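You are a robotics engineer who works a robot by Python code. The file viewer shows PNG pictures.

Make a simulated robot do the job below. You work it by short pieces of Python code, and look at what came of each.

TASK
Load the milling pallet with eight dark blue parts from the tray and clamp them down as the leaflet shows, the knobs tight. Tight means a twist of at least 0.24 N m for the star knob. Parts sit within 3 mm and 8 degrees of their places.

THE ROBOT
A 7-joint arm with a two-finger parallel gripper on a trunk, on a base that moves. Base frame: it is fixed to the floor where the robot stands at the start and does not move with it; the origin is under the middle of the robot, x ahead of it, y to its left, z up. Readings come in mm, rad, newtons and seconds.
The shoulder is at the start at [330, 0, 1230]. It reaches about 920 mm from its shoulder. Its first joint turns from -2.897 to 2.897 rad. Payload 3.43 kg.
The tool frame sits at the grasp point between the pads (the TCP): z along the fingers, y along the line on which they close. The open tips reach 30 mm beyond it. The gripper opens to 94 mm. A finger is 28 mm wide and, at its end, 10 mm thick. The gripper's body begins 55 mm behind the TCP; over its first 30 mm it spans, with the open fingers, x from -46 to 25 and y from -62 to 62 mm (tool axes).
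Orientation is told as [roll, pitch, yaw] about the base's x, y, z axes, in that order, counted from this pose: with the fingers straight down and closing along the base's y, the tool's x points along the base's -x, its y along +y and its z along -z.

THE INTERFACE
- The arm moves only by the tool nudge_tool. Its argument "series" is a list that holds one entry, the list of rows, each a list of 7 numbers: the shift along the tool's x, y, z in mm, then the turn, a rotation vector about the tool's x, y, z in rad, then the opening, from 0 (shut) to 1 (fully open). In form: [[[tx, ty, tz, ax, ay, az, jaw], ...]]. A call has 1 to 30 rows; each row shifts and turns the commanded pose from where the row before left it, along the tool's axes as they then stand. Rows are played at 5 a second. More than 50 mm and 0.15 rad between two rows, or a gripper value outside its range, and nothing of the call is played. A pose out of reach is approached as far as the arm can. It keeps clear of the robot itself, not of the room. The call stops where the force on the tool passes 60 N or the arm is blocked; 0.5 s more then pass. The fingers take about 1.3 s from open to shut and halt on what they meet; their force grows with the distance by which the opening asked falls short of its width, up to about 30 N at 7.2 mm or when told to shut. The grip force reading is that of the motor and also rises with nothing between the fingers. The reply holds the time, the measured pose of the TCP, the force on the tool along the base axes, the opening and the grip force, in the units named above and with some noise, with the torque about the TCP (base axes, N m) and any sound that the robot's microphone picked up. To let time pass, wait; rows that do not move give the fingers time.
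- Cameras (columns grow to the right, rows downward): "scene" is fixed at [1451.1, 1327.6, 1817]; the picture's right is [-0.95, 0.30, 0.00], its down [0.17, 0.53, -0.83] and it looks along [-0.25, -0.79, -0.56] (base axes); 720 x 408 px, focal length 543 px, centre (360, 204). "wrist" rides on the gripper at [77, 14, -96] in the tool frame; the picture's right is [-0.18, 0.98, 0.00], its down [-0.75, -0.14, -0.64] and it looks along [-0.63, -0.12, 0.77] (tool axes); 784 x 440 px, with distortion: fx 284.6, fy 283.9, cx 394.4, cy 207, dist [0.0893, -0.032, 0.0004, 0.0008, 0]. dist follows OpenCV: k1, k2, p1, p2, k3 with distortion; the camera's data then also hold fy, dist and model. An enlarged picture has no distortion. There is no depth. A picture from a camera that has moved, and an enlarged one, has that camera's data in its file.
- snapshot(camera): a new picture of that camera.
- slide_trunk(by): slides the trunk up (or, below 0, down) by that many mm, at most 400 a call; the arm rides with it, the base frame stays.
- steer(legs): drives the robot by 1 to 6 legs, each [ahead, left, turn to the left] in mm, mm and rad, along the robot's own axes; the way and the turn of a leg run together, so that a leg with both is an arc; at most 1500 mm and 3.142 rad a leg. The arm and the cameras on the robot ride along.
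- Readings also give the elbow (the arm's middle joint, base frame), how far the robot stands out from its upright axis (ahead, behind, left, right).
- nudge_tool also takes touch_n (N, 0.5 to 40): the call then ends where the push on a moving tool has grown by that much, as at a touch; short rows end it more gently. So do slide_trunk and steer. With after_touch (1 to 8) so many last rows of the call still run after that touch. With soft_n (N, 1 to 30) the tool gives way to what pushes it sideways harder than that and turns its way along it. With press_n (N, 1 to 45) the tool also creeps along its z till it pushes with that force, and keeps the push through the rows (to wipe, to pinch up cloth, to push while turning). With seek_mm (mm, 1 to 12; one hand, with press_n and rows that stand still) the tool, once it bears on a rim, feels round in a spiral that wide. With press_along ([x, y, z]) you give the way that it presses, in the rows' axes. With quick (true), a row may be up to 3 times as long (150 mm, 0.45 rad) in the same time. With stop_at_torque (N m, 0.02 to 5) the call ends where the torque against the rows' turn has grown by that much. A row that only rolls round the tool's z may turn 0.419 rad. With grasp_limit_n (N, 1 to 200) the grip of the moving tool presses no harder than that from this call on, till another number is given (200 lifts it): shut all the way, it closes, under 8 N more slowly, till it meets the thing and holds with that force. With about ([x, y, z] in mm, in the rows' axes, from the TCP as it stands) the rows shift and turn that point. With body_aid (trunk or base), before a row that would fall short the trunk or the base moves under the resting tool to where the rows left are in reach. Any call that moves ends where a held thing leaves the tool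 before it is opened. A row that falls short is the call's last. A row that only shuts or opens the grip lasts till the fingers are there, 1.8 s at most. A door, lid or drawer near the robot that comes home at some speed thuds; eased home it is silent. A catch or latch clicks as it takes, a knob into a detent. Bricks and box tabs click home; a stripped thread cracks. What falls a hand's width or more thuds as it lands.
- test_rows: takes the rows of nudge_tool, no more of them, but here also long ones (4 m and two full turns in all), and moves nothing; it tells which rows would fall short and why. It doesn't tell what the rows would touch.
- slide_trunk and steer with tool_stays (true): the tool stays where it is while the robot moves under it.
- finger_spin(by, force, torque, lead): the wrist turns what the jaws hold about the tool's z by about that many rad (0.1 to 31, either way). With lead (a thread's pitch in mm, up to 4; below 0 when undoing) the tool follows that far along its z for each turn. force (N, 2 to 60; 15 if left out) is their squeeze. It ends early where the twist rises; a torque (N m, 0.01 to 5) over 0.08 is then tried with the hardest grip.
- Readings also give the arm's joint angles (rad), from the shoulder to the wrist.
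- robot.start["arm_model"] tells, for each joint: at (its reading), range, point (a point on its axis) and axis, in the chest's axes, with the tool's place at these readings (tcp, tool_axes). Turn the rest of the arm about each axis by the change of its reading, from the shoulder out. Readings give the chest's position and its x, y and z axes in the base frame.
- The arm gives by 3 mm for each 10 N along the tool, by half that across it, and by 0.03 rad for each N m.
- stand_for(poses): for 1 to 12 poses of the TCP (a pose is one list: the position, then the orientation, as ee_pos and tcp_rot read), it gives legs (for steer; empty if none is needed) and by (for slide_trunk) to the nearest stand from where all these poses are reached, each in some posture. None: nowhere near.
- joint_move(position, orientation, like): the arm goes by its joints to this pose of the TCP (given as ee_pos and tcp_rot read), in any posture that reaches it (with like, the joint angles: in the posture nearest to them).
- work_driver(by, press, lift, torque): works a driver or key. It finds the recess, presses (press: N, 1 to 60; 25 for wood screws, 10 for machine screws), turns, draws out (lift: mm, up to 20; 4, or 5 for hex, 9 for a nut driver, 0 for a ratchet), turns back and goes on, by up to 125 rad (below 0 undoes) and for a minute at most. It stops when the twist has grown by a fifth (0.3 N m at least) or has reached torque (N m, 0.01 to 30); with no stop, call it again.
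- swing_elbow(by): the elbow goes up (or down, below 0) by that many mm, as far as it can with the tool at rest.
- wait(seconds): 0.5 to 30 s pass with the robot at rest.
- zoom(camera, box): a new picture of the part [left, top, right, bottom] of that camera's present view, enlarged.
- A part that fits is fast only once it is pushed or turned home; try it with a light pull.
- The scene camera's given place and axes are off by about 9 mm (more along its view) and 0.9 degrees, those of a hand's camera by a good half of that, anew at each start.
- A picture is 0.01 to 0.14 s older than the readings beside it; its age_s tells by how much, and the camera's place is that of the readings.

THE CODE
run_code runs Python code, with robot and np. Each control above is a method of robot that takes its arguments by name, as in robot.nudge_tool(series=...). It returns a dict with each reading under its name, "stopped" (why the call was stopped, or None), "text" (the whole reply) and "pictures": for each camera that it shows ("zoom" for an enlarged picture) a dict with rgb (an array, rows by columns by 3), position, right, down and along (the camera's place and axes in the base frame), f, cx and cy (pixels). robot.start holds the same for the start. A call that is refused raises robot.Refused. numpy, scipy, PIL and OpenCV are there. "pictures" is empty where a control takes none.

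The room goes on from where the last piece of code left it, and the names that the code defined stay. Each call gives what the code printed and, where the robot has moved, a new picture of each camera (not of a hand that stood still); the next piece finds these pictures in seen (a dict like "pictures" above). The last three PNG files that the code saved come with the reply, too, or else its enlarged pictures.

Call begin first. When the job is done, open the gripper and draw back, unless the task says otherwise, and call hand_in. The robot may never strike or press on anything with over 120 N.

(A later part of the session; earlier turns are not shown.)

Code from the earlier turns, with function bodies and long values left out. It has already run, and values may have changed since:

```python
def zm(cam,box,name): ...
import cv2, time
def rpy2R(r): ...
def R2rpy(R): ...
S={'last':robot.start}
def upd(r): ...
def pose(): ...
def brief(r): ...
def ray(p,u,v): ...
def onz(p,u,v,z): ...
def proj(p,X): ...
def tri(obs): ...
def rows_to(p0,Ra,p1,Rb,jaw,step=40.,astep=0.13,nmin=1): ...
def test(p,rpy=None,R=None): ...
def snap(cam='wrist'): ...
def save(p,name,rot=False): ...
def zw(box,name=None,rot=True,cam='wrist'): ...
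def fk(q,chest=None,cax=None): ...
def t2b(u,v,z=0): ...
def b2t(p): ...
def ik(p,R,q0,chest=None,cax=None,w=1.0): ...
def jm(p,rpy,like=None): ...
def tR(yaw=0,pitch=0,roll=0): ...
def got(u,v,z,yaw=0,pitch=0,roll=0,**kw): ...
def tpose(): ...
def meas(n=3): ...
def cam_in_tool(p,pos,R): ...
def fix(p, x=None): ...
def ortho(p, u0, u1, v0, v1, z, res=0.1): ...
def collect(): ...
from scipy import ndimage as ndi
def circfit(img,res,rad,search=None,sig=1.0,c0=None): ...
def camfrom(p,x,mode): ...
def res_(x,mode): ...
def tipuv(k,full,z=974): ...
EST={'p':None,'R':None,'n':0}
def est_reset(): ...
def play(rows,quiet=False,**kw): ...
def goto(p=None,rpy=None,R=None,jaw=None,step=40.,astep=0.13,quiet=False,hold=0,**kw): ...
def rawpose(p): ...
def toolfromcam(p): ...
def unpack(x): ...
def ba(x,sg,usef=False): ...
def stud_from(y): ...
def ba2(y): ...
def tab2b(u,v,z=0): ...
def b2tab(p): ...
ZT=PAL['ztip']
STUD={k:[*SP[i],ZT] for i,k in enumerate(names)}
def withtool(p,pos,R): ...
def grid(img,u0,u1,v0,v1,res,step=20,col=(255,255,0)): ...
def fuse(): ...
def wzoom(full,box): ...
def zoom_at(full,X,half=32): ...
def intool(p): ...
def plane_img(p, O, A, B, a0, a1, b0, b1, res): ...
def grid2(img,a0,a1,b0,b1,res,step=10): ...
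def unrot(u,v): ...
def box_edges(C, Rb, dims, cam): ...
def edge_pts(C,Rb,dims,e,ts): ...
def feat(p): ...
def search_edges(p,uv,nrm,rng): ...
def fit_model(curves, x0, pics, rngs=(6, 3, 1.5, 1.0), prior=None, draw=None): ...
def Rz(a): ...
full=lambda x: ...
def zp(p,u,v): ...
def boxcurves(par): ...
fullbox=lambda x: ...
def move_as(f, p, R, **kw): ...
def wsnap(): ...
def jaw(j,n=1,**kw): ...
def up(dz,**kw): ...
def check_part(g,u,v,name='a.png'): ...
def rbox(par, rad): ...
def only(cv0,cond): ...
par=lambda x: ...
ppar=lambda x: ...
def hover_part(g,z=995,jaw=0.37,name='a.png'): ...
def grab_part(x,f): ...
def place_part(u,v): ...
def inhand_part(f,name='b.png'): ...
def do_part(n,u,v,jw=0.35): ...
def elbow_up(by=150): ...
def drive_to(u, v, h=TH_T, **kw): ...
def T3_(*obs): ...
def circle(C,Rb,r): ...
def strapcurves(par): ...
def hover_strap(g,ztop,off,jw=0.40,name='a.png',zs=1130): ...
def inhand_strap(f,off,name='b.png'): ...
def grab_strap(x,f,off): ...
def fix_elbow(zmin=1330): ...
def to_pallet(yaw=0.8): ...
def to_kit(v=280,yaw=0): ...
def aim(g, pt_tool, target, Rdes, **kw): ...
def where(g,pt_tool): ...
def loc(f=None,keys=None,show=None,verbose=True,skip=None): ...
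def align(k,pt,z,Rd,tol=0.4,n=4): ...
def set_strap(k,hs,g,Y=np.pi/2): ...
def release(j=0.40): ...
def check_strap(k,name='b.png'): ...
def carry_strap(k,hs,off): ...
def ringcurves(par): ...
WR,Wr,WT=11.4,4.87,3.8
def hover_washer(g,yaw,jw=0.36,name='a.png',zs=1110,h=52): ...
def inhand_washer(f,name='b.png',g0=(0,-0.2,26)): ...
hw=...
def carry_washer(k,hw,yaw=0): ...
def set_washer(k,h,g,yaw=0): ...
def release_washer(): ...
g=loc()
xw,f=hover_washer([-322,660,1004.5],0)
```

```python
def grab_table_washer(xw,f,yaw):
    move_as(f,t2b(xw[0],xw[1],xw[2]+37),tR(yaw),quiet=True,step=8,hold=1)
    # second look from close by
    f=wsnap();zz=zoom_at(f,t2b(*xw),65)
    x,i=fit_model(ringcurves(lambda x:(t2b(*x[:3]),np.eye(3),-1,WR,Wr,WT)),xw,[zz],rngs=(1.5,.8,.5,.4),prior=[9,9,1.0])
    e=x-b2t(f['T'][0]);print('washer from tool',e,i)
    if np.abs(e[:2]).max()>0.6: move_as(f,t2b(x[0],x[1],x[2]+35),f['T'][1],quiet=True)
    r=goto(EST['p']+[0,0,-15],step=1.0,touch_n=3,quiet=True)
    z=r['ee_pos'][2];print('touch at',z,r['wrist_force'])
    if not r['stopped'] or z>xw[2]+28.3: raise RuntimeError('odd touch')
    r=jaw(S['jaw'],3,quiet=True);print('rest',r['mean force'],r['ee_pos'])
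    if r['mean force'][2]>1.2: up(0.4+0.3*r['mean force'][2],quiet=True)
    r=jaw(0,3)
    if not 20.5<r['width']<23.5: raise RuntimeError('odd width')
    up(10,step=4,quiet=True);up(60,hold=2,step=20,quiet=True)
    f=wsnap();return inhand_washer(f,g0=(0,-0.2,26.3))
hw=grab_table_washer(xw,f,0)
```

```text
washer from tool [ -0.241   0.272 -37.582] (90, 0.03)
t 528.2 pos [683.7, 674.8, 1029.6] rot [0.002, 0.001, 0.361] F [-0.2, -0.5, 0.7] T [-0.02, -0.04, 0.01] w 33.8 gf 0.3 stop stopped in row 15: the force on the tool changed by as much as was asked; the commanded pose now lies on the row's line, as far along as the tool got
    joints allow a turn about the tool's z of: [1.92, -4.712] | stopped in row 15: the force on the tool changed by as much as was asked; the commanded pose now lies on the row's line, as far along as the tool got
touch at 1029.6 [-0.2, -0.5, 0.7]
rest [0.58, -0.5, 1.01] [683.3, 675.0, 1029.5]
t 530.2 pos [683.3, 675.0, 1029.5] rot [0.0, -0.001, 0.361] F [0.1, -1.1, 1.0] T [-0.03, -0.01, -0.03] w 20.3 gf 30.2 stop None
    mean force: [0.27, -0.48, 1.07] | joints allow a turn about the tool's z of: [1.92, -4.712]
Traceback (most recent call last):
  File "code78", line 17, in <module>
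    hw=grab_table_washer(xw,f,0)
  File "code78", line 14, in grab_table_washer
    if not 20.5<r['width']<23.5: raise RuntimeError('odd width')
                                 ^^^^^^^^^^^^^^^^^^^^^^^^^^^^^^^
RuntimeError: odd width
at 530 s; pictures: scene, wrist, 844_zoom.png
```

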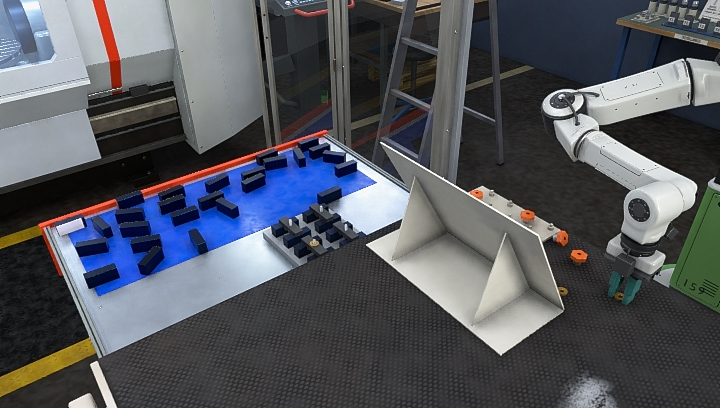

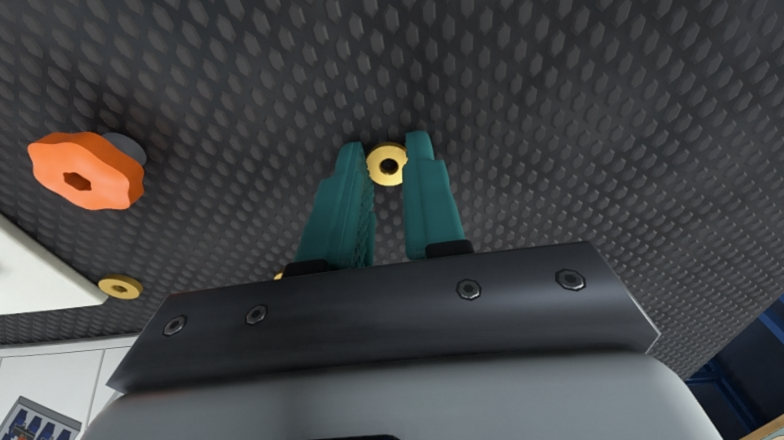

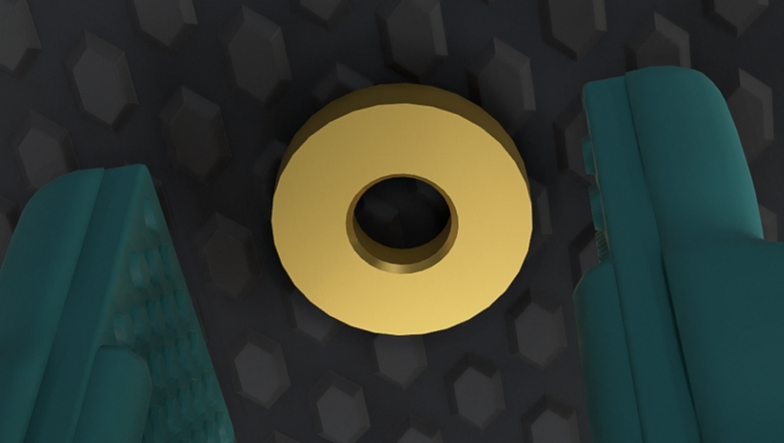

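```python
up(10,step=4,quiet=True);f=wsnap();hw=inhand_washer(f,g0=(0,-0.2,25.3));print(S['last']['width'])
r=up(60,hold=2,step=20)
f=wsnap();hw=inhand_washer(f,g0=hw[:3])
```

```text
in hand [ 0.349 -0.121 25.032] [-0.001  0.128] (69, 0.02)
20.3
t 532.2 pos [682.9, 675.5, 1099.2] rot [0.002, -0.001, 0.361] F [-0.5, -0.3, -0.3] T [0.01, -0.03, 0.0] w 20.3 gf 29.9 stop None
    mean force: [-0.15, -0.19, 0.24] | joints allow a turn about the tool's z of: [1.571, -4.538]
in hand [ 0.366 -0.113 24.996] [-0.005  0.207] (69, 0.03)
at 532 s; pictures: scene, wrist, b.png
```

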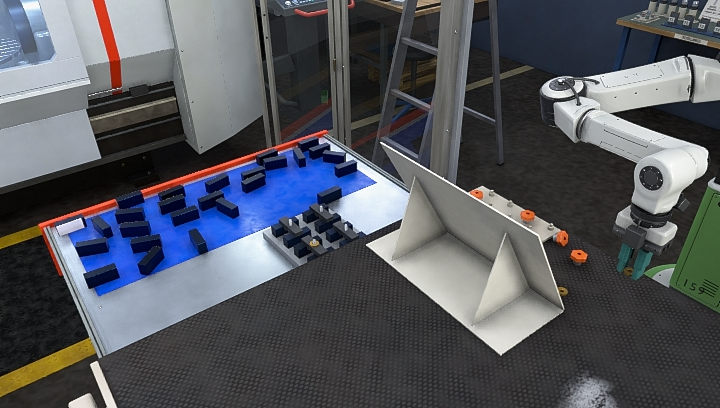

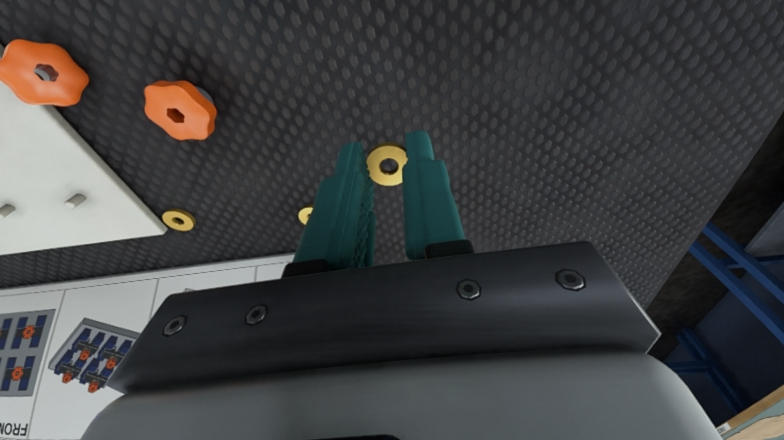

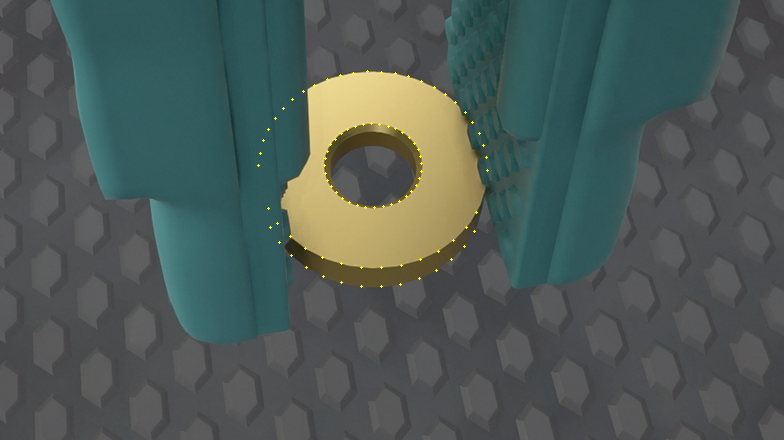

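```python
def set_washer(k,h,g,yaw=0):
    s=STUD[k];pt=np.array([h[0]-0.2,h[1],h[2]+WT+0.3]);Rd=tR(yaw)
    aim(g,pt,[s[0],s[1],ZT+16],g['T'][1],step=8,quiet=True,hold=1)
    aim(g,pt,[s[0],s[1],ZT+1.5],g['T'][1],step=5,quiet=True,hold=2)
    for i in range(3):
        g=loc(show='a.png')
        if g['nstud']<2 or np.linalg.norm(g['T'][0]-EST['p'])>2.5: print('  weak fix');break
        e=where(g,pt)-[s[0],s[1],ZT];print('  off',e)
        if np.abs(e[:2]).max()<0.4: break
        move_as(g,g['T'][0]-(t2b(e[0],e[1])-t2b(0,0))*0.7,g['T'][1],quiet=True,hold=1)
    r=goto(EST['p']+[0,0,-19],step=1.0,touch_n=6,quiet=True)
    z=r['ee_pos'][2]-pt[2];print('washer bottom at',z,r['wrist_force']);return z
z=carry_washer('FR',hw)
g=loc();print(where(g,hw[:3]));save(wzoom(g,(320,110,450,200)),'c.png',True)
```

```text
base(table) [-605.688 -172.167    0.   ] 0.33 tcp [-349.247  -71.861 1180.2  ] None
base(table) [-396.938 -171.865    0.   ] 0.337 tcp [-139.922  -73.007 1180.4  ] None
loc n 2 shift [ 0.35   0.014 -0.847] chi 1.9 tool [  49.221  -56.343 1031.106] ypr [ 2.448 -1.652 -2.698]
in hand [ 0.263 -0.104 24.975] [-0.151  1.409] (67, 0.03)
loc n 2 shift [-0.856 -0.559 -0.516] chi 3.4 tool [  49.895  -55.444 1005.62 ] ypr [ 0.859 -1.595 -1.657]
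  off [-0.173  0.399  1.64 ]
t 549.0 pos [1282.2, 140.1, 991.2] rot [-0.001, 0.0, 0.367] F [-0.4, -0.1, 1.0] T [0.03, 0.03, 0.01] w 20.3 gf 29.2 stop stopped in row 19: the force on the tool changed by as much as was asked; the commanded pose now lies on the row's line, as far along as the tool got
    joints allow a turn about the tool's z of: [2.793, -3.84] | stopped in row 19: the force on the tool changed by as much as was asked; the commanded pose now lies on the row's line, as far along as the tool got
washer bottom at 962.1146013124569 [-0.4, -0.1, 1.0]
loc n 2 shift [ 0.133 -0.54  -0.707] chi 1.9 tool [ 49.944 -55.517 990.812] ypr [ 3.118  0.8   -1.478]
[ 49.558 -55.669 965.816]
at 549 s; pictures: scene, wrist, b.png, a.png, c.png
```

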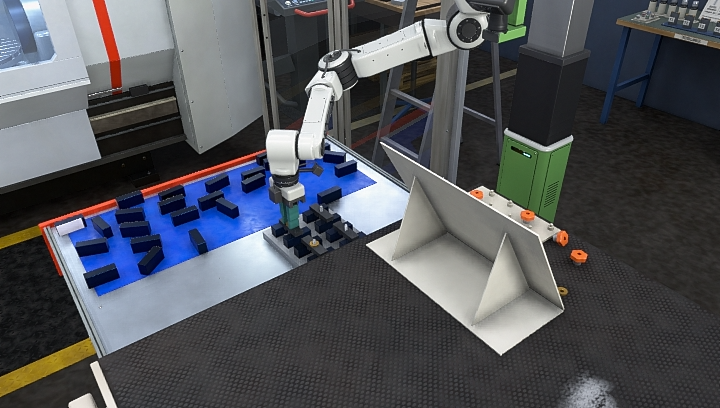

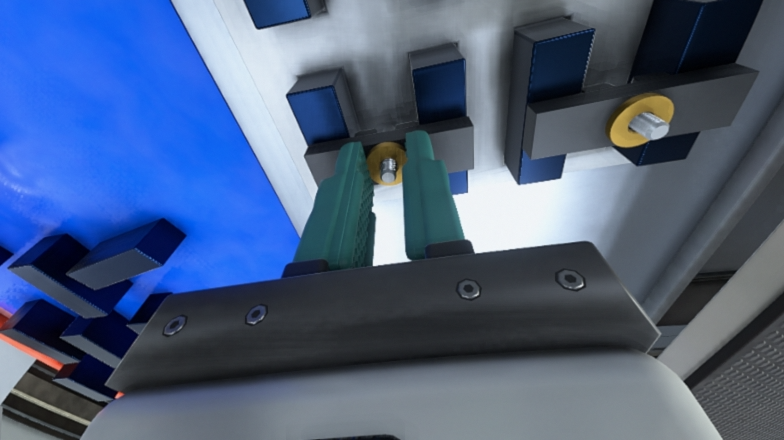

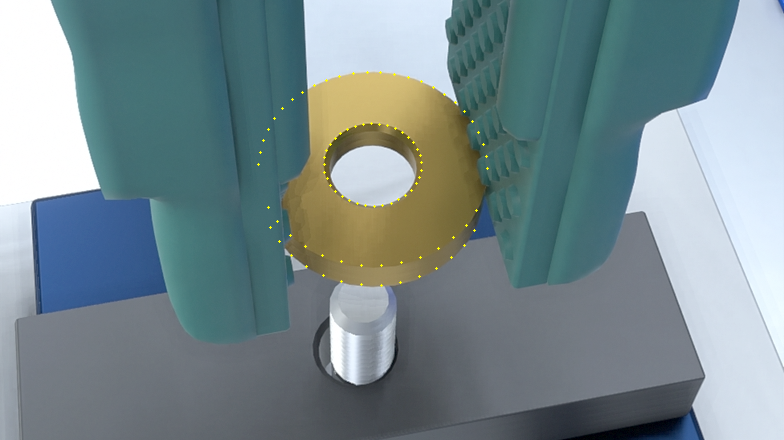

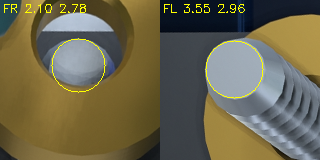

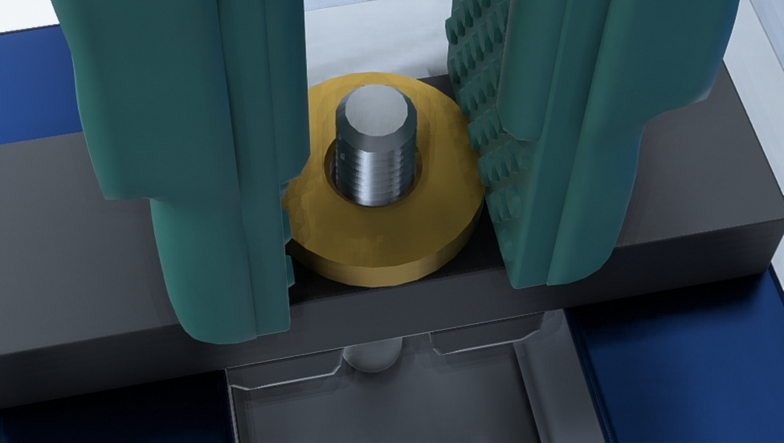

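```python
def grab_table_washer(xw,f,yaw,off=0):
    d=off*np.array([np.cos(yaw),np.sin(yaw),0])
    move_as(f,t2b(*(xw+d+[0,0,37])),tR(yaw),quiet=True,step=8,hold=1)
    f=wsnap();zz=zoom_at(f,t2b(*xw),65)
    x,i=fit_model(ringcurves(lambda x:(t2b(*x[:3]),np.eye(3),-1,WR,Wr,WT)),xw,[zz],rngs=(1.5,.8,.5,.4),prior=[9,9,1.0])
    e=x+d-b2t(f['T'][0]);print('washer from tool',e,i)
    if np.abs(e[:2]).max()>0.6: move_as(f,t2b(*(x+d+[0,0,35])),f['T'][1],quiet=True)
    r=goto(EST['p']+[0,0,-15],step=1.0,touch_n=3,quiet=True)
    z=r['ee_pos'][2];print('touch at',z,r['wrist_force'])
    if not r['stopped'] or z>1032.3: raise RuntimeError('odd touch')
    r=jaw(S['jaw'],3,quiet=True);print('rest',r['mean force'],r['ee_pos'])
    if r['mean force'][2]>1.5: up(0.2+0.3*r['mean force'][2],quiet=True)
    r=jaw(0,3)
    if not 19<r['width']<23.5: raise RuntimeError('odd width')
    up(10,step=4,quiet=True);up(60,hold=2,step=20,quiet=True)
    f=wsnap();return inhand_washer(f,g0=(off+0.3,-0.2,25.2))
release_washer()
to_kit(380)
got(-285,510,1110,0,0,jaw=1.0,quiet=True,hold=3)
f=wsnap();zz=wzoom(f,(230,40,560,230));save(grid(ortho(zz,-310,-190,410,610,1005,0.2),-310,-190,410,610,0.2,10),'a.png')
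```

```text
base(table) [-604.289 -170.01     0.   ] 0.333 tcp [-333.176  -63.112 1181.   ] None
base(table) [-598.708  380.121    0.   ] 0.335 tcp [-317.485  483.029 1179.5  ] None
at 562 s; pictures: scene, wrist, a.png
```

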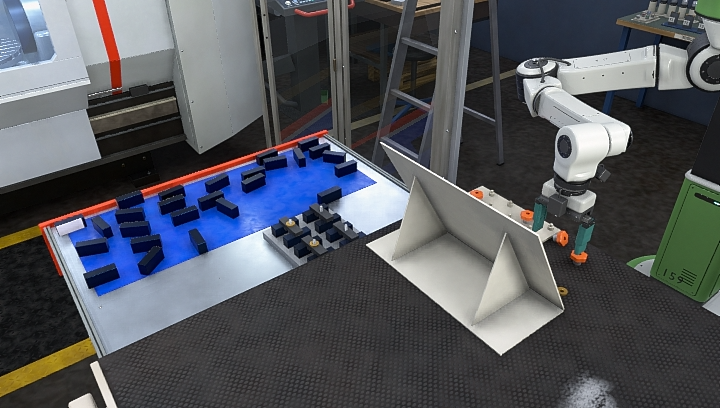

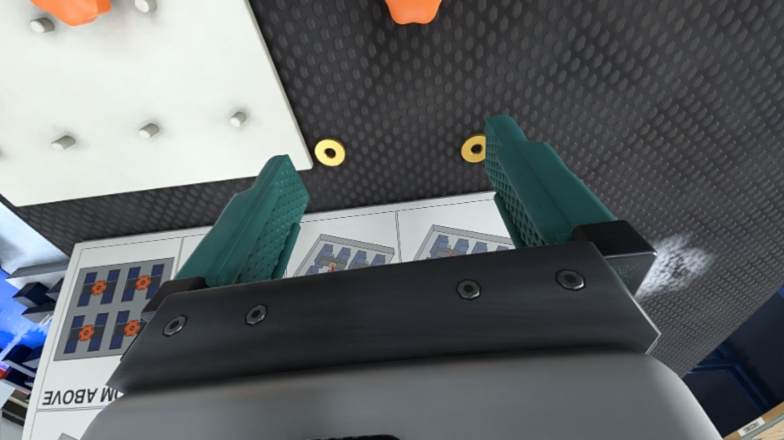

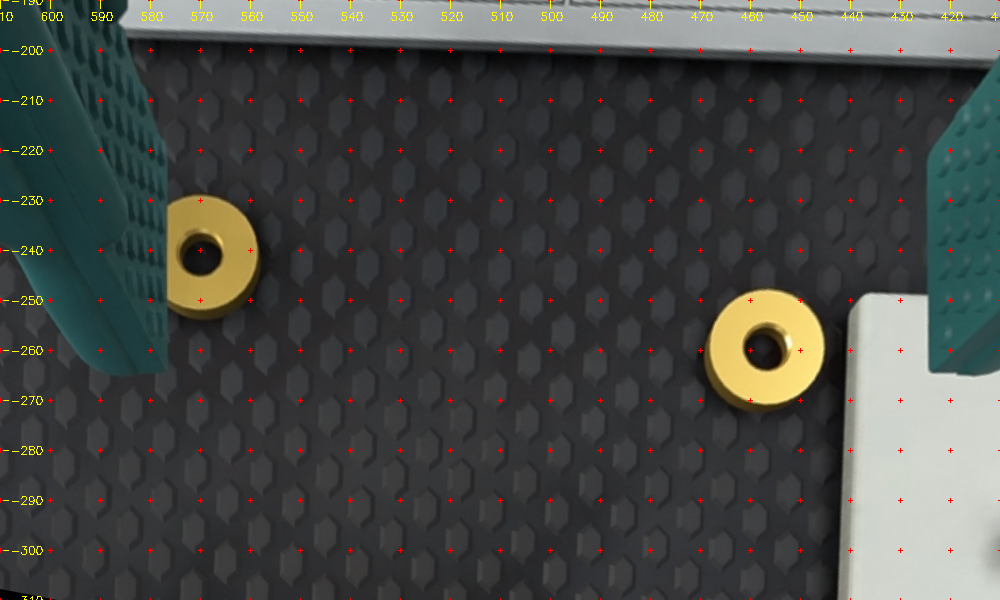

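```python
xw,f=hover_washer([-240.3,570,1005],0)
hw=grab_table_washer(xw,f,0)
z=carry_washer('NL',hw)
g=loc();print(where(g,hw[:3]));save(wzoom(g,(320,110,450,200)),'c.png',True)
```

```text
washer [np.float64(-240.22353777777778), np.float64(570.6264355555555), 1005] [-240.539  570.499 1005.464] (88, 0.04)
washer from tool [  0.076   0.165 -38.194] (89, 0.04)
t 569.2 pos [788.8, 622.5, 1031.3] rot [-0.002, 0.004, 0.365] F [0.2, -1.1, 0.5] T [0.04, 0.02, 0.04] w 34.3 gf 0.0 stop stopped in row 15: the force on the tool changed by as much as was asked; the commanded pose now lies on the row's line, as far along as the tool got
    joints allow a turn about the tool's z of: [2.094, -4.363] | stopped in row 15: the force on the tool changed by as much as was asked; the commanded pose now lies on the row's line, as far along as the tool got
touch at 1031.3 [0.2, -1.1, 0.5]
rest [-0.67, -0.74, 1.32] [788.8, 622.5, 1031.3]
t 571.6 pos [788.9, 622.7, 1031.3] rot [-0.002, 0.004, 0.359] F [-1.4, 1.2, 0.9] T [0.03, 0.0, -0.02] w 20.4 gf 30.0 stop None
    mean force: [-0.71, 0.38, 1.07] | joints allow a turn about the tool's z of: [2.094, -4.363]
in hand [-0.    -0.121 25.099] [0.172 0.446] (69, 0.02)
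base(table) [-601.004 -177.218    0.   ] 0.335 tcp [-345.45   -68.921 1179.2  ] None
base(table) [-399.334 -164.547    0.   ] 0.338 tcp [-144.396  -65.094 1179.3  ] None
loc n 2 shift [ 0.133 -0.008  0.654] chi 1.4 tool [ -50.588   56.427 1032.322] ypr [-5.092  0.356 -1.85 ]
in hand [-0.025 -0.1   24.958] [0.341 1.224] (66, 0.03)
loc n 2 shift [-0.807 -0.004 -0.174] chi 8.5 tool [ -50.971   56.539 1005.854] ypr [-0.231  1.328 -4.492]
  off [-0.797  0.298  1.832]
loc n 2 shift [-0.967  0.536  0.281] chi 3.5 tool [ -49.874   56.029 1005.853] ypr [-3.355  0.001 -3.714]
  off [ 0.338 -0.19   1.83 ]
t 587.7 pos [1150.5, 208.3, 1005.1] rot [-0.002, 0.001, 0.359] F [-0.7, -0.1, 1.3] T [0.01, 0.01, 0.03] w 20.3 gf 29.8 stop stopped in row 5: the force on the tool changed by as much as was asked; the commanded pose now lies on the row's line, as far along as the tool got
    joints allow a turn about the tool's z of: [2.094, -4.363] | stopped in row 5: the force on the tool changed by as much as was asked; the commanded pose now lies on the row's line, as far along as the tool got
washer bottom at 975.9716502272258 [-0.7, -0.1, 1.3]
loc n 2 shift [-0.714 -0.441 -0.628] chi 3.7 tool [ -49.629   55.942 1004.69 ] ypr [-2.98   1.358 -2.58 ]
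[-49.663  55.756 979.591]
at 588 s; pictures: scene, wrist, b.png, a.png, c.png
```

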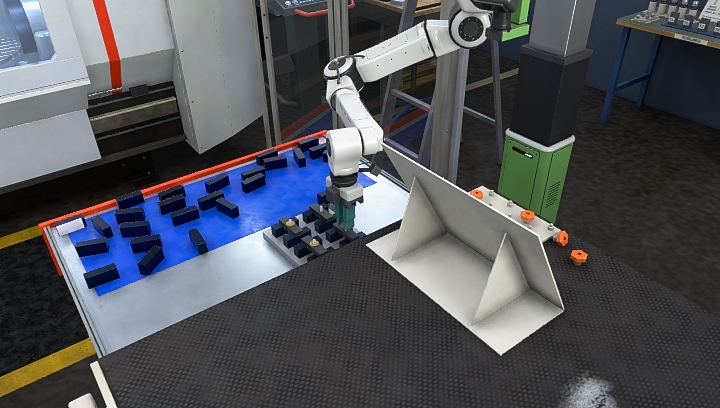

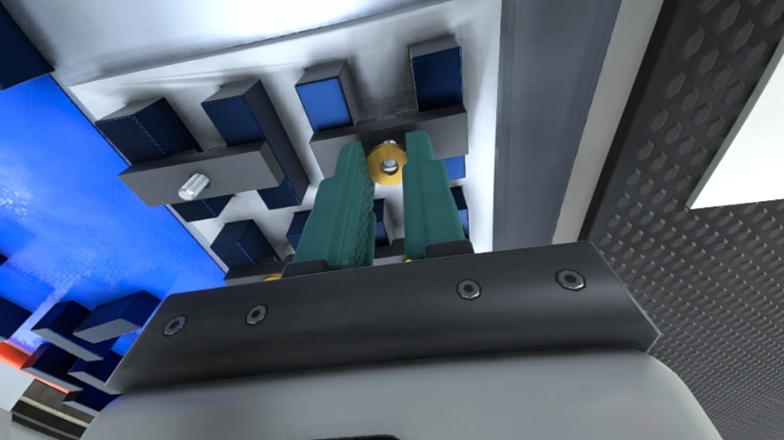

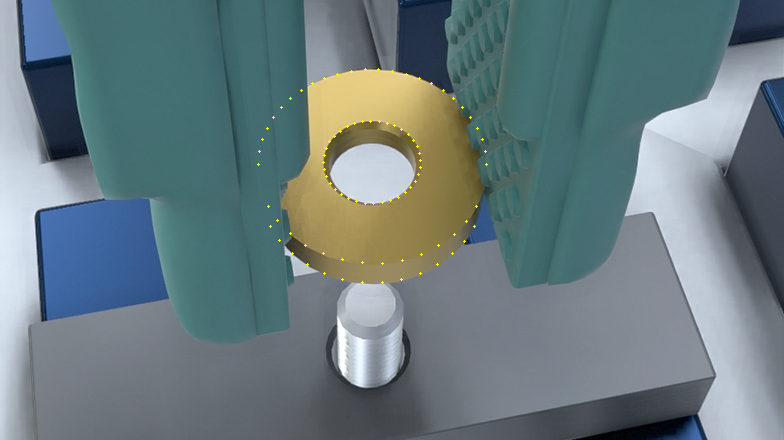

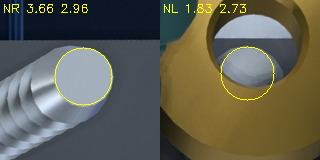

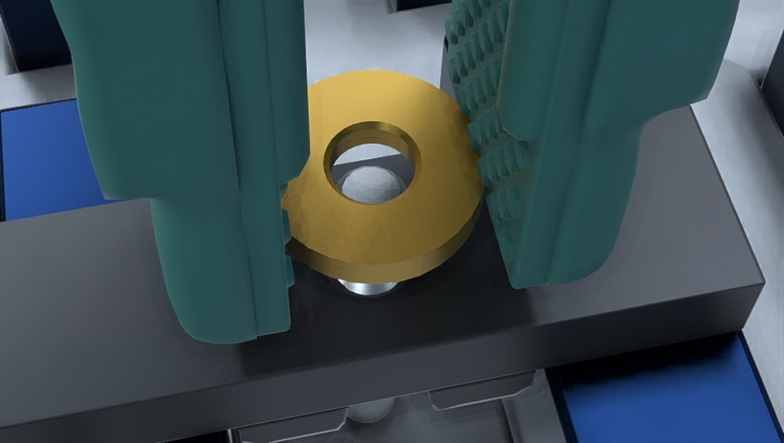

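```python
def circfit(img,res,rad,search=None,sig=1.0,c0=None):
    g=cv2.cvtColor(img,cv2.COLOR_RGB2GRAY).astype(np.float32)
    g=ndi.gaussian_filter(g,sig);gy,gx=np.gradient(g)
    H,W=g.shape;a=np.linspace(0,2*np.pi,72,endpoint=False);ca,sa=np.cos(a),np.sin(a)
    def score(x,y,r):
        xs=x[...,None]+r*ca;ys=y[...,None]+r*sa
        GX=ndi.map_coordinates(gx,[ys,xs],order=1);GY=ndi.map_coordinates(gy,[ys,xs],order=1)
        return np.sqrt(np.abs(GX*ca+GY*sa)).mean(-1)-0.5*np.sqrt(np.abs(-GX*sa+GY*ca)).mean(-1)
    s=search/res;cx,cy=(W-1)/2,(H-1)/2;r=2.95/res
    x,y=np.meshgrid(np.arange(cx-s,cx+s,1.),np.arange(cy-s,cy+s,1.))
    sc_=score(x,y,r);i=np.unravel_index(sc_.argmax(),sc_.shape);bx,by=x[i],y[i]
    x,y=np.meshgrid(np.arange(bx-2,bx+2,.25),np.arange(by-2,by+2,.25))
    sc_=score(x,y,r);i=np.unravel_index(sc_.argmax(),sc_.shape)
    rs=np.linspace(2.6,3.3,15);rb=rs[np.argmax([score(x[i][None],y[i][None],q/res)[0] for q in rs])]
    return sc_[i],x[i],y[i],rb
g=loc(show='a.png');print(where(g,hw[:3]))
g1=loc(skip='NL');print(where(g1,hw[:3]))
goto(EST['p']+(t2b(-0.7,0.1,0.8)-t2b(0,0,0)),quiet=True,hold=1)
g=loc();print(where(g,hw[:3]))
r=goto(EST['p']+[0,0,-18],step=1.0,touch_n=6)
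g=loc();print(where(g,hw[:3]));save(wzoom(g,(320,110,450,200)),'c.png',True)
```

```text
loc n 2 shift [-0.595 -0.397 -0.537] chi 2.2 tool [ -49.502   55.941 1004.782] ypr [-3.898  1.35  -2.054]
[-49.537  55.768 979.683]
loc n 1 shift [-0.591 -0.262 -0.336] chi 1.5 tool [ -49.45    56.066 1004.983] ypr [-4.78   1.349 -1.597]
[-49.484  55.904 979.884]
loc n 2 shift [ 0.307  0.329 -0.463] chi 2.0 tool [ -50.057   56.654 1005.3  ] ypr [-4.434  0.313 -2.705]
[-50.065  56.465 980.201]
t 592.4 pos [1148.9, 208.2, 990.3] rot [-0.002, 0.001, 0.359] F [-0.5, -0.7, 0.6] T [0.04, 0.0, 0.0] w 20.3 gf 29.3 stop stopped in row 18: the force on the tool changed by as much as was asked; the commanded pose now lies on the row's line, as far along as the tool got
    joints allow a turn about the tool's z of: [2.269, -4.363] | stopped in row 18: the force on the tool changed by as much as was asked; the commanded pose now lies on the row's line, as far along as the tool got
loc n 2 shift [ 0.314 -0.328  0.001] chi 0.9 tool [-50.109  55.981 990.846] ypr [-5.486  1.11  -2.579]
[-50.138  55.795 965.747]
at 592 s; pictures: scene, wrist, a.png, c.png
```

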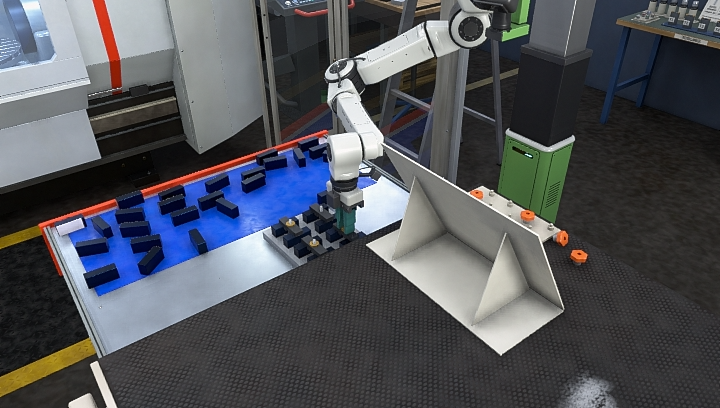

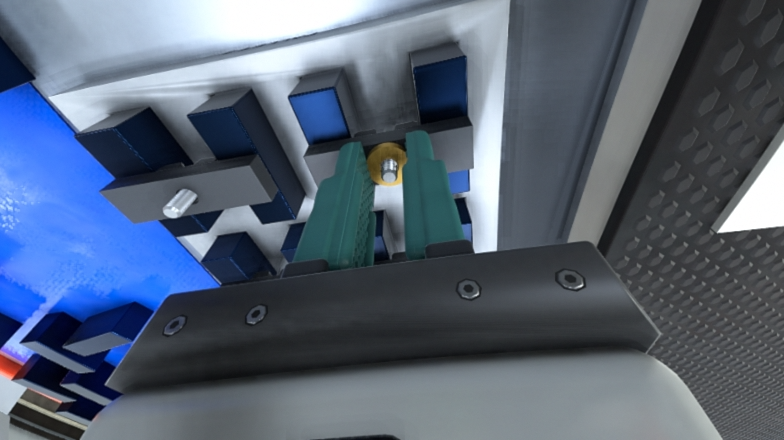

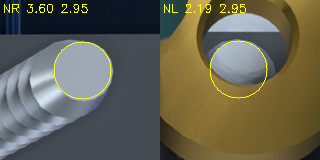

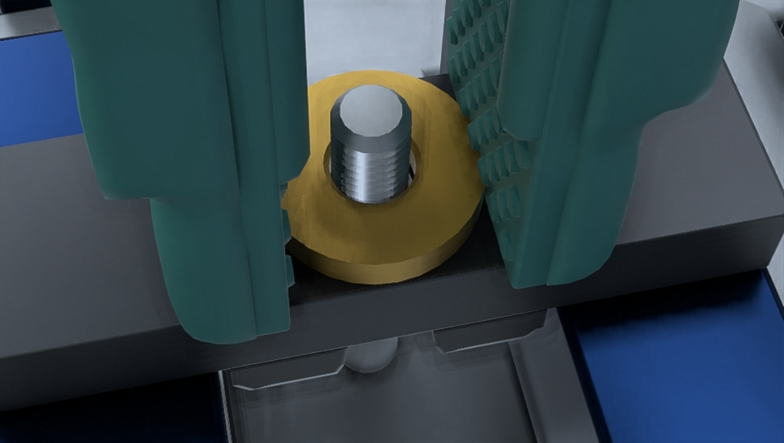

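```python
release_washer()
to_kit(330,0.8)
Yw=np.pi/2-0.03
xw,f=hover_washer([-259.5,456.7,1005],Yw,jw=0.34)
print(b2t(S['last']['elbow']))
zz=zoom_at(f,t2b(*xw),110);save(grid(ortho(zz,-300,-220,420,490,1007,0.2),-300,-220,420,490,0.2,10),'b.png')
```

```text
base(table) [-597.622 -170.353    0.   ] 0.332 tcp [-329.217  -71.257 1178.8  ] None
base(table) [-599.611  334.088    0.   ] 0.333 tcp [-321.042  427.664 1178.8  ] None
washer [np.float64(-259.059436516731), np.float64(456.42965994371116), 1005] [-258.842  456.572 1004.541] (87, 0.03)
[-500.102  216.82  1294.5  ]
at 607 s; pictures: scene, wrist, a.png, b.png
```

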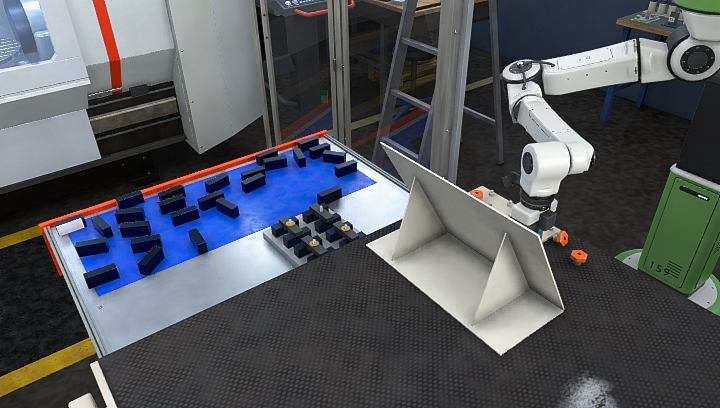

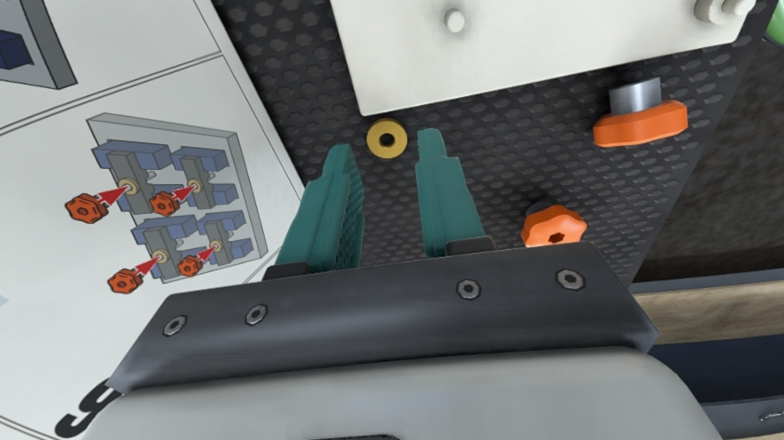

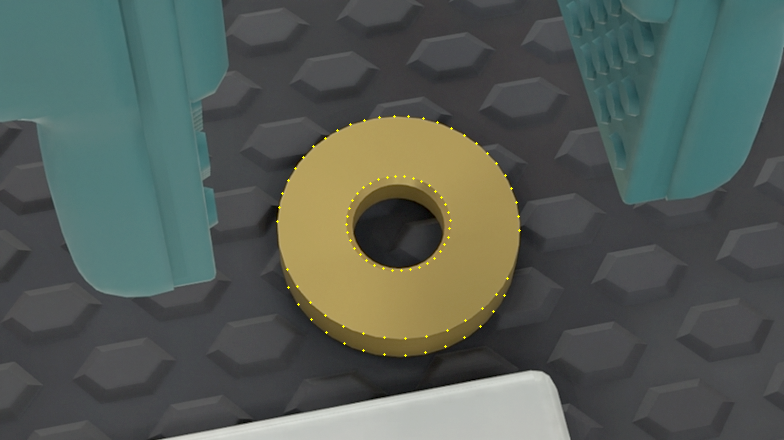

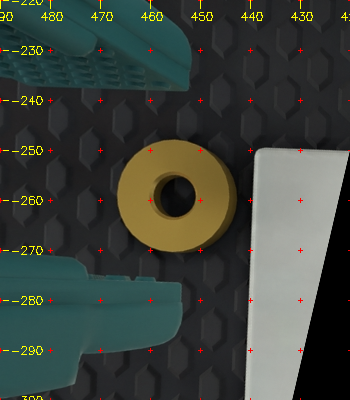

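```python
hw=grab_table_washer(xw,f,Yw,off=2)
def set_washer(k,h,g,yaw=0):
    s=STUD[k];pt=np.array([h[0]-0.25,h[1],h[2]+WT+0.3]);Rd=tR(yaw)
    aim(g,pt,[s[0],s[1],ZT+16],g['T'][1],step=8,quiet=True,hold=1)
    aim(g,pt,[s[0],s[1],ZT+1.5],g['T'][1],step=5,quiet=True,hold=2)
    for att in range(3):
        for i in range(4):
            g=loc(show='a.png')
            if g['nstud']<2 or np.linalg.norm(g['T'][0]-EST['p'])>2.5: print('  weak fix');break
            e=where(g,pt)-[s[0],s[1],ZT];print('  off',e)
            if np.linalg.norm(e[:2])<0.3: break
            move_as(g,g['T'][0]-(t2b(e[0],e[1])-t2b(0,0))*0.7,g['T'][1],quiet=True,hold=1)
        r=goto(EST['p']+[0,0,-19],step=1.0,touch_n=5,quiet=True)
        z=r['ee_pos'][2]-pt[2];print('washer bottom at',z,r['wrist_force'])
        if z<965: break
        up(0.8,quiet=True,hold=1)
    return z
z=carry_washer('NR',hw)
g=loc();print(where(g,hw[:3]));save(wzoom(g,(320,110,450,200)),'c.png',True)
```

```text
washer from tool [  0.254  -0.504 -37.475] (84, 0.03)
t 611.8 pos [812.0, 510.1, 1029.8] rot [-0.002, -0.006, 1.903] F [0.4, 0.2, 1.2] T [-0.01, 0.08, -0.02] w 31.5 gf 0.4 stop stopped in row 15: the force on the tool changed by as much as was asked; the commanded pose now lies on the row's line, as far along as the tool got
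    joints allow a turn about the tool's z of: [3.84, -2.618] | stopped in row 15: the force on the tool changed by as much as was asked; the commanded pose now lies on the row's line, as far along as the tool got
touch at 1029.8 [0.4, 0.2, 1.2]
rest [-0.46, 0.08, 1.17] [812.0, 510.1, 1029.8]
t 614.2 pos [812.2, 510.0, 1029.8] rot [-0.002, -0.006, 1.903] F [0.7, -1.3, 1.6] T [0.05, 0.02, 0.0] w 21.6 gf 30.1 stop None
    mean force: [-0.3, 0.07, 1.26] | joints allow a turn about the tool's z of: [3.84, -2.618]
in hand [ 3.188 -0.147 24.868] [-0.128  1.671] (69, 0.03)
base(table) [-602.968 -168.674    0.   ] 0.334 tcp [-344.533  -68.2   1179.7  ] None
base(table) [-402.037 -173.986    0.   ] 0.332 tcp [-143.197  -74.862 1179.6  ] None
loc n 3 shift [1.469 0.015 2.136] chi 31.4 tool [ -47.306  -55.504 1033.391] ypr [ 11.869   8.613 -11.282]
in hand [ 3.081 -0.    24.976] [0.022 1.662] (71, 0.04)
loc n 2 shift [ 0.022  0.486 -0.175] chi 1.1 tool [ -48.296  -55.395 1003.376] ypr [-1.116  1.936 -4.939]
  off [-1.237  0.391 -0.534]
loc n 2 shift [-0.234  0.44  -0.221] chi 1.2 tool [ -48.244  -55.398 1003.401] ypr [-0.876  1.841 -3.903]
  off [-1.182  0.418 -0.509]
loc n 2 shift [-0.022 -0.053 -0.272] chi 0.6 tool [ -47.027  -55.185 1003.1  ] ypr [-1.08   1.602 -4.264]
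  off [ 0.042  0.621 -0.811]
loc n 2 shift [ 0.382  0.97  -0.177] chi 2.2 tool [ -47.08   -55.637 1003.278] ypr [-1.119  1.596 -2.863]
  off [-0.01   0.21  -0.633]
t 634.6 pos [1191.6, 104.8, 991.0] rot [-0.003, 0.002, 0.363] F [-0.6, -1.4, 0.6] T [0.02, 0.01, 0.01] w 21.1 gf 30.0 stop stopped in row 17: the force on the tool changed by as much as was asked; the commanded pose now lies on the row's line, as far along as the tool got
    joints allow a turn about the tool's z of: [2.443, -4.189] | stopped in row 17: the force on the tool changed by as much as was asked; the commanded pose now lies on the row's line, as far along as the tool got
washer bottom at 961.9781961121885 [-0.6, -1.4, 0.6]
loc n 2 shift [-0.054  0.336 -0.681] chi 2.7 tool [-46.903 -55.735 990.811] ypr [-0.705  1.539 -3.309]
[-50.13  -55.962 965.949]
at 635 s; pictures: scene, wrist, b.png, a.png, c.png
```

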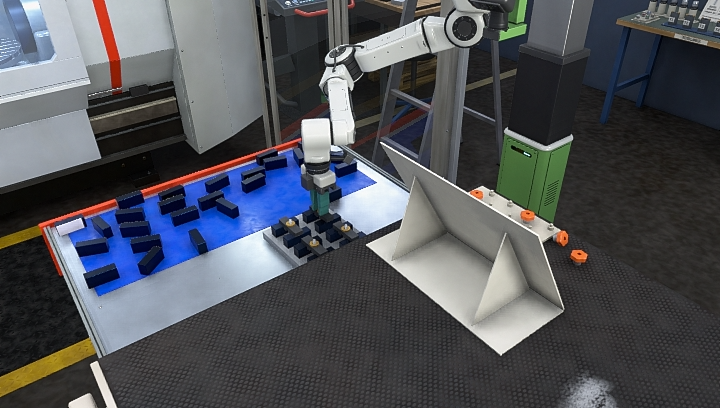

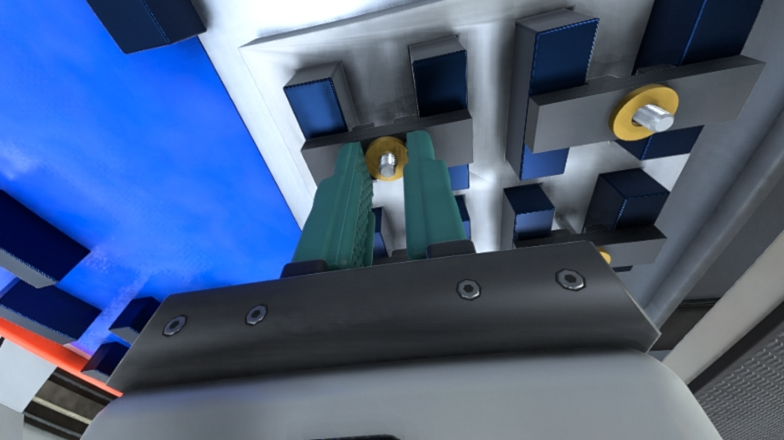

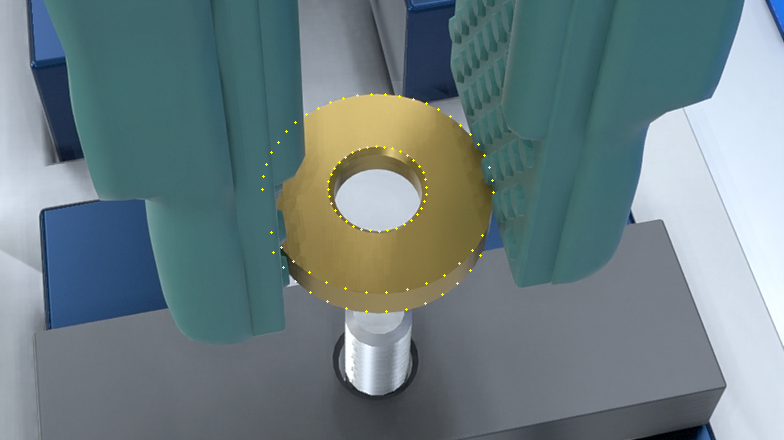

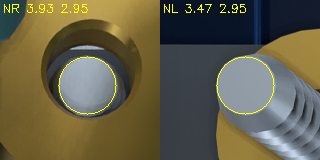

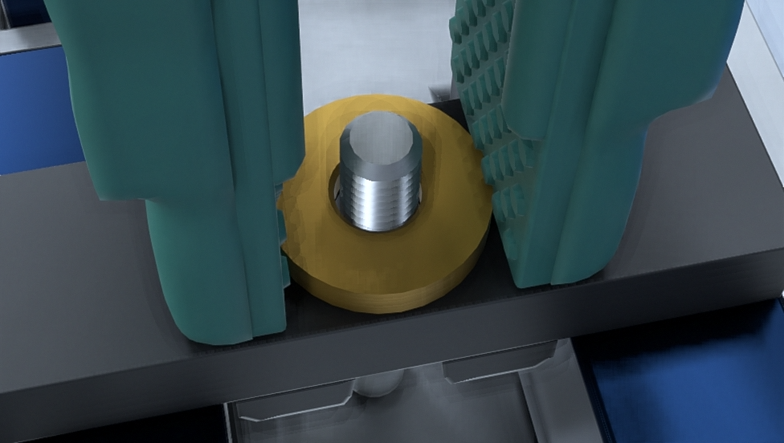

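```python
release_washer()
got(-40,-10,1085,0,0.0,jaw=1.0,quiet=True,hold=2)
g=loc();save(wzoom(g,(240,0,600,230)),'a.png',True)
to_kit(280)
got(-350,420,1110,0,0.2,quiet=True,hold=3)
f=wsnap();kn1=wzoom(f,(290,0,530,170));save(kn1,'b.png',True)
got(-380,440,1085,1.57,0.0,quiet=True,hold=3)
f=wsnap();kn2=zoom_at(f,t2b(-382,470,1018),90);save(kn2,'c.png',True)
```

```text
loc n 4 shift [-0.491  0.456 -0.077] chi 2.1 tool [ -40.408   -9.192 1084.937] ypr [-0.84  -2.974 -2.954]
base(table) [-598.042 -169.143    0.   ] 0.334 tcp [-327.061  -62.233 1180.4  ] None
base(table) [-601.104  278.291    0.   ] 0.331 tcp [-317.849  386.635 1180.2  ] None
at 651 s; pictures: scene, wrist, a.png, b.png, c.png
```

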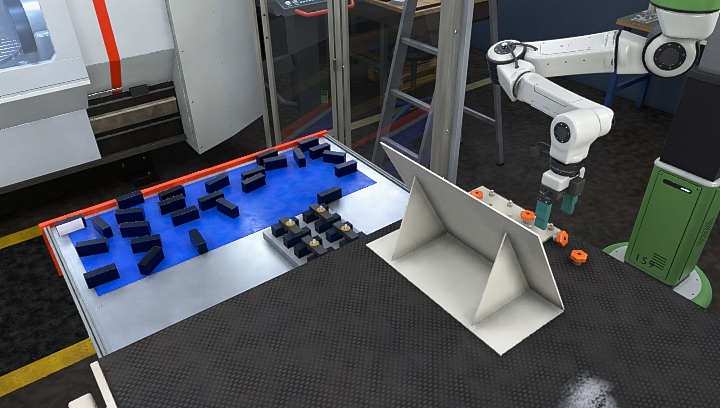

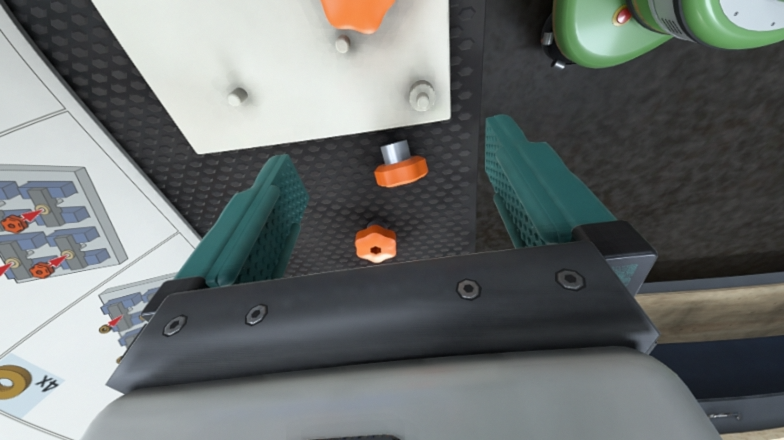

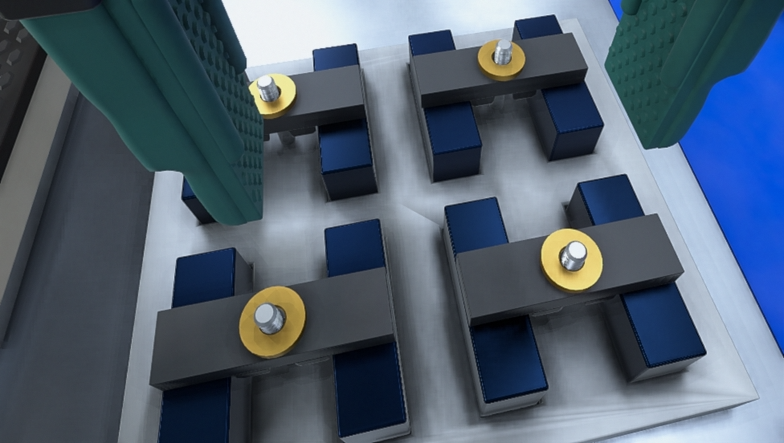

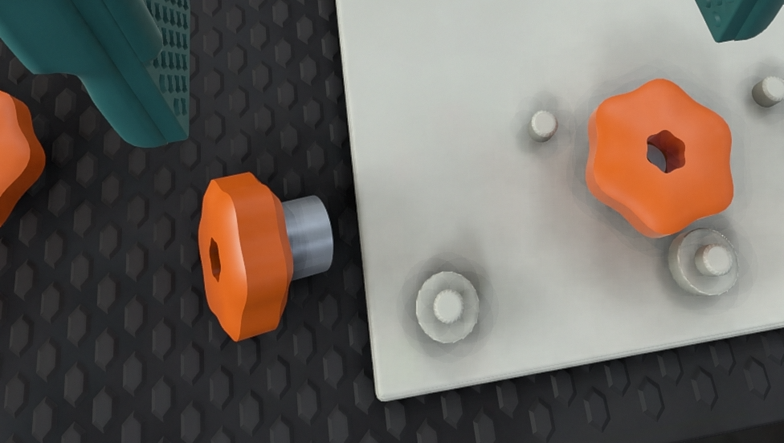

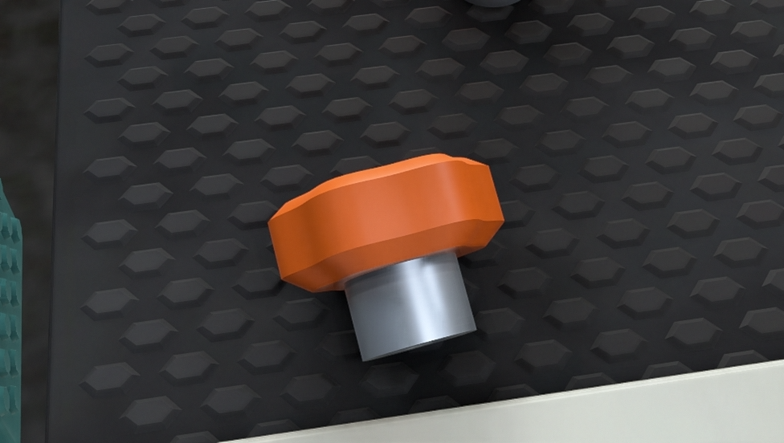

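```python
print(b2t(kn1['position']),b2t(kn2['position']))
a=grid(ortho(kn1,-410,-350,340,400,1029,0.1),-410,-350,340,400,0.1,10)
b=grid(ortho(kn1,-410,-350,440,500,1017,0.1),-410,-350,440,500,0.1,10)
c=grid(ortho(kn2,-410,-350,440,500,1017,0.1),-410,-350,440,500,0.1,10)
save(a,'a.png');save(np.hstack([b,c]),'b.png')
got(-345,470,1085,0,0.15,quiet=True,hold=3)
f=wsnap();kn3=zoom_at(f,t2b(-382,470,1018),80);save(grid(ortho(kn3,-410,-350,440,500,1017,0.1),-410,-350,440,500,0.1,10),'c.png');print(b2t(kn3['position']))
```

```text
[-402.894  435.627 1218.322] [-398.028  365.349 1181.007]
[-402.701  486.534 1191.648]
at 655 s; pictures: scene, wrist, a.png, b.png, c.png
```

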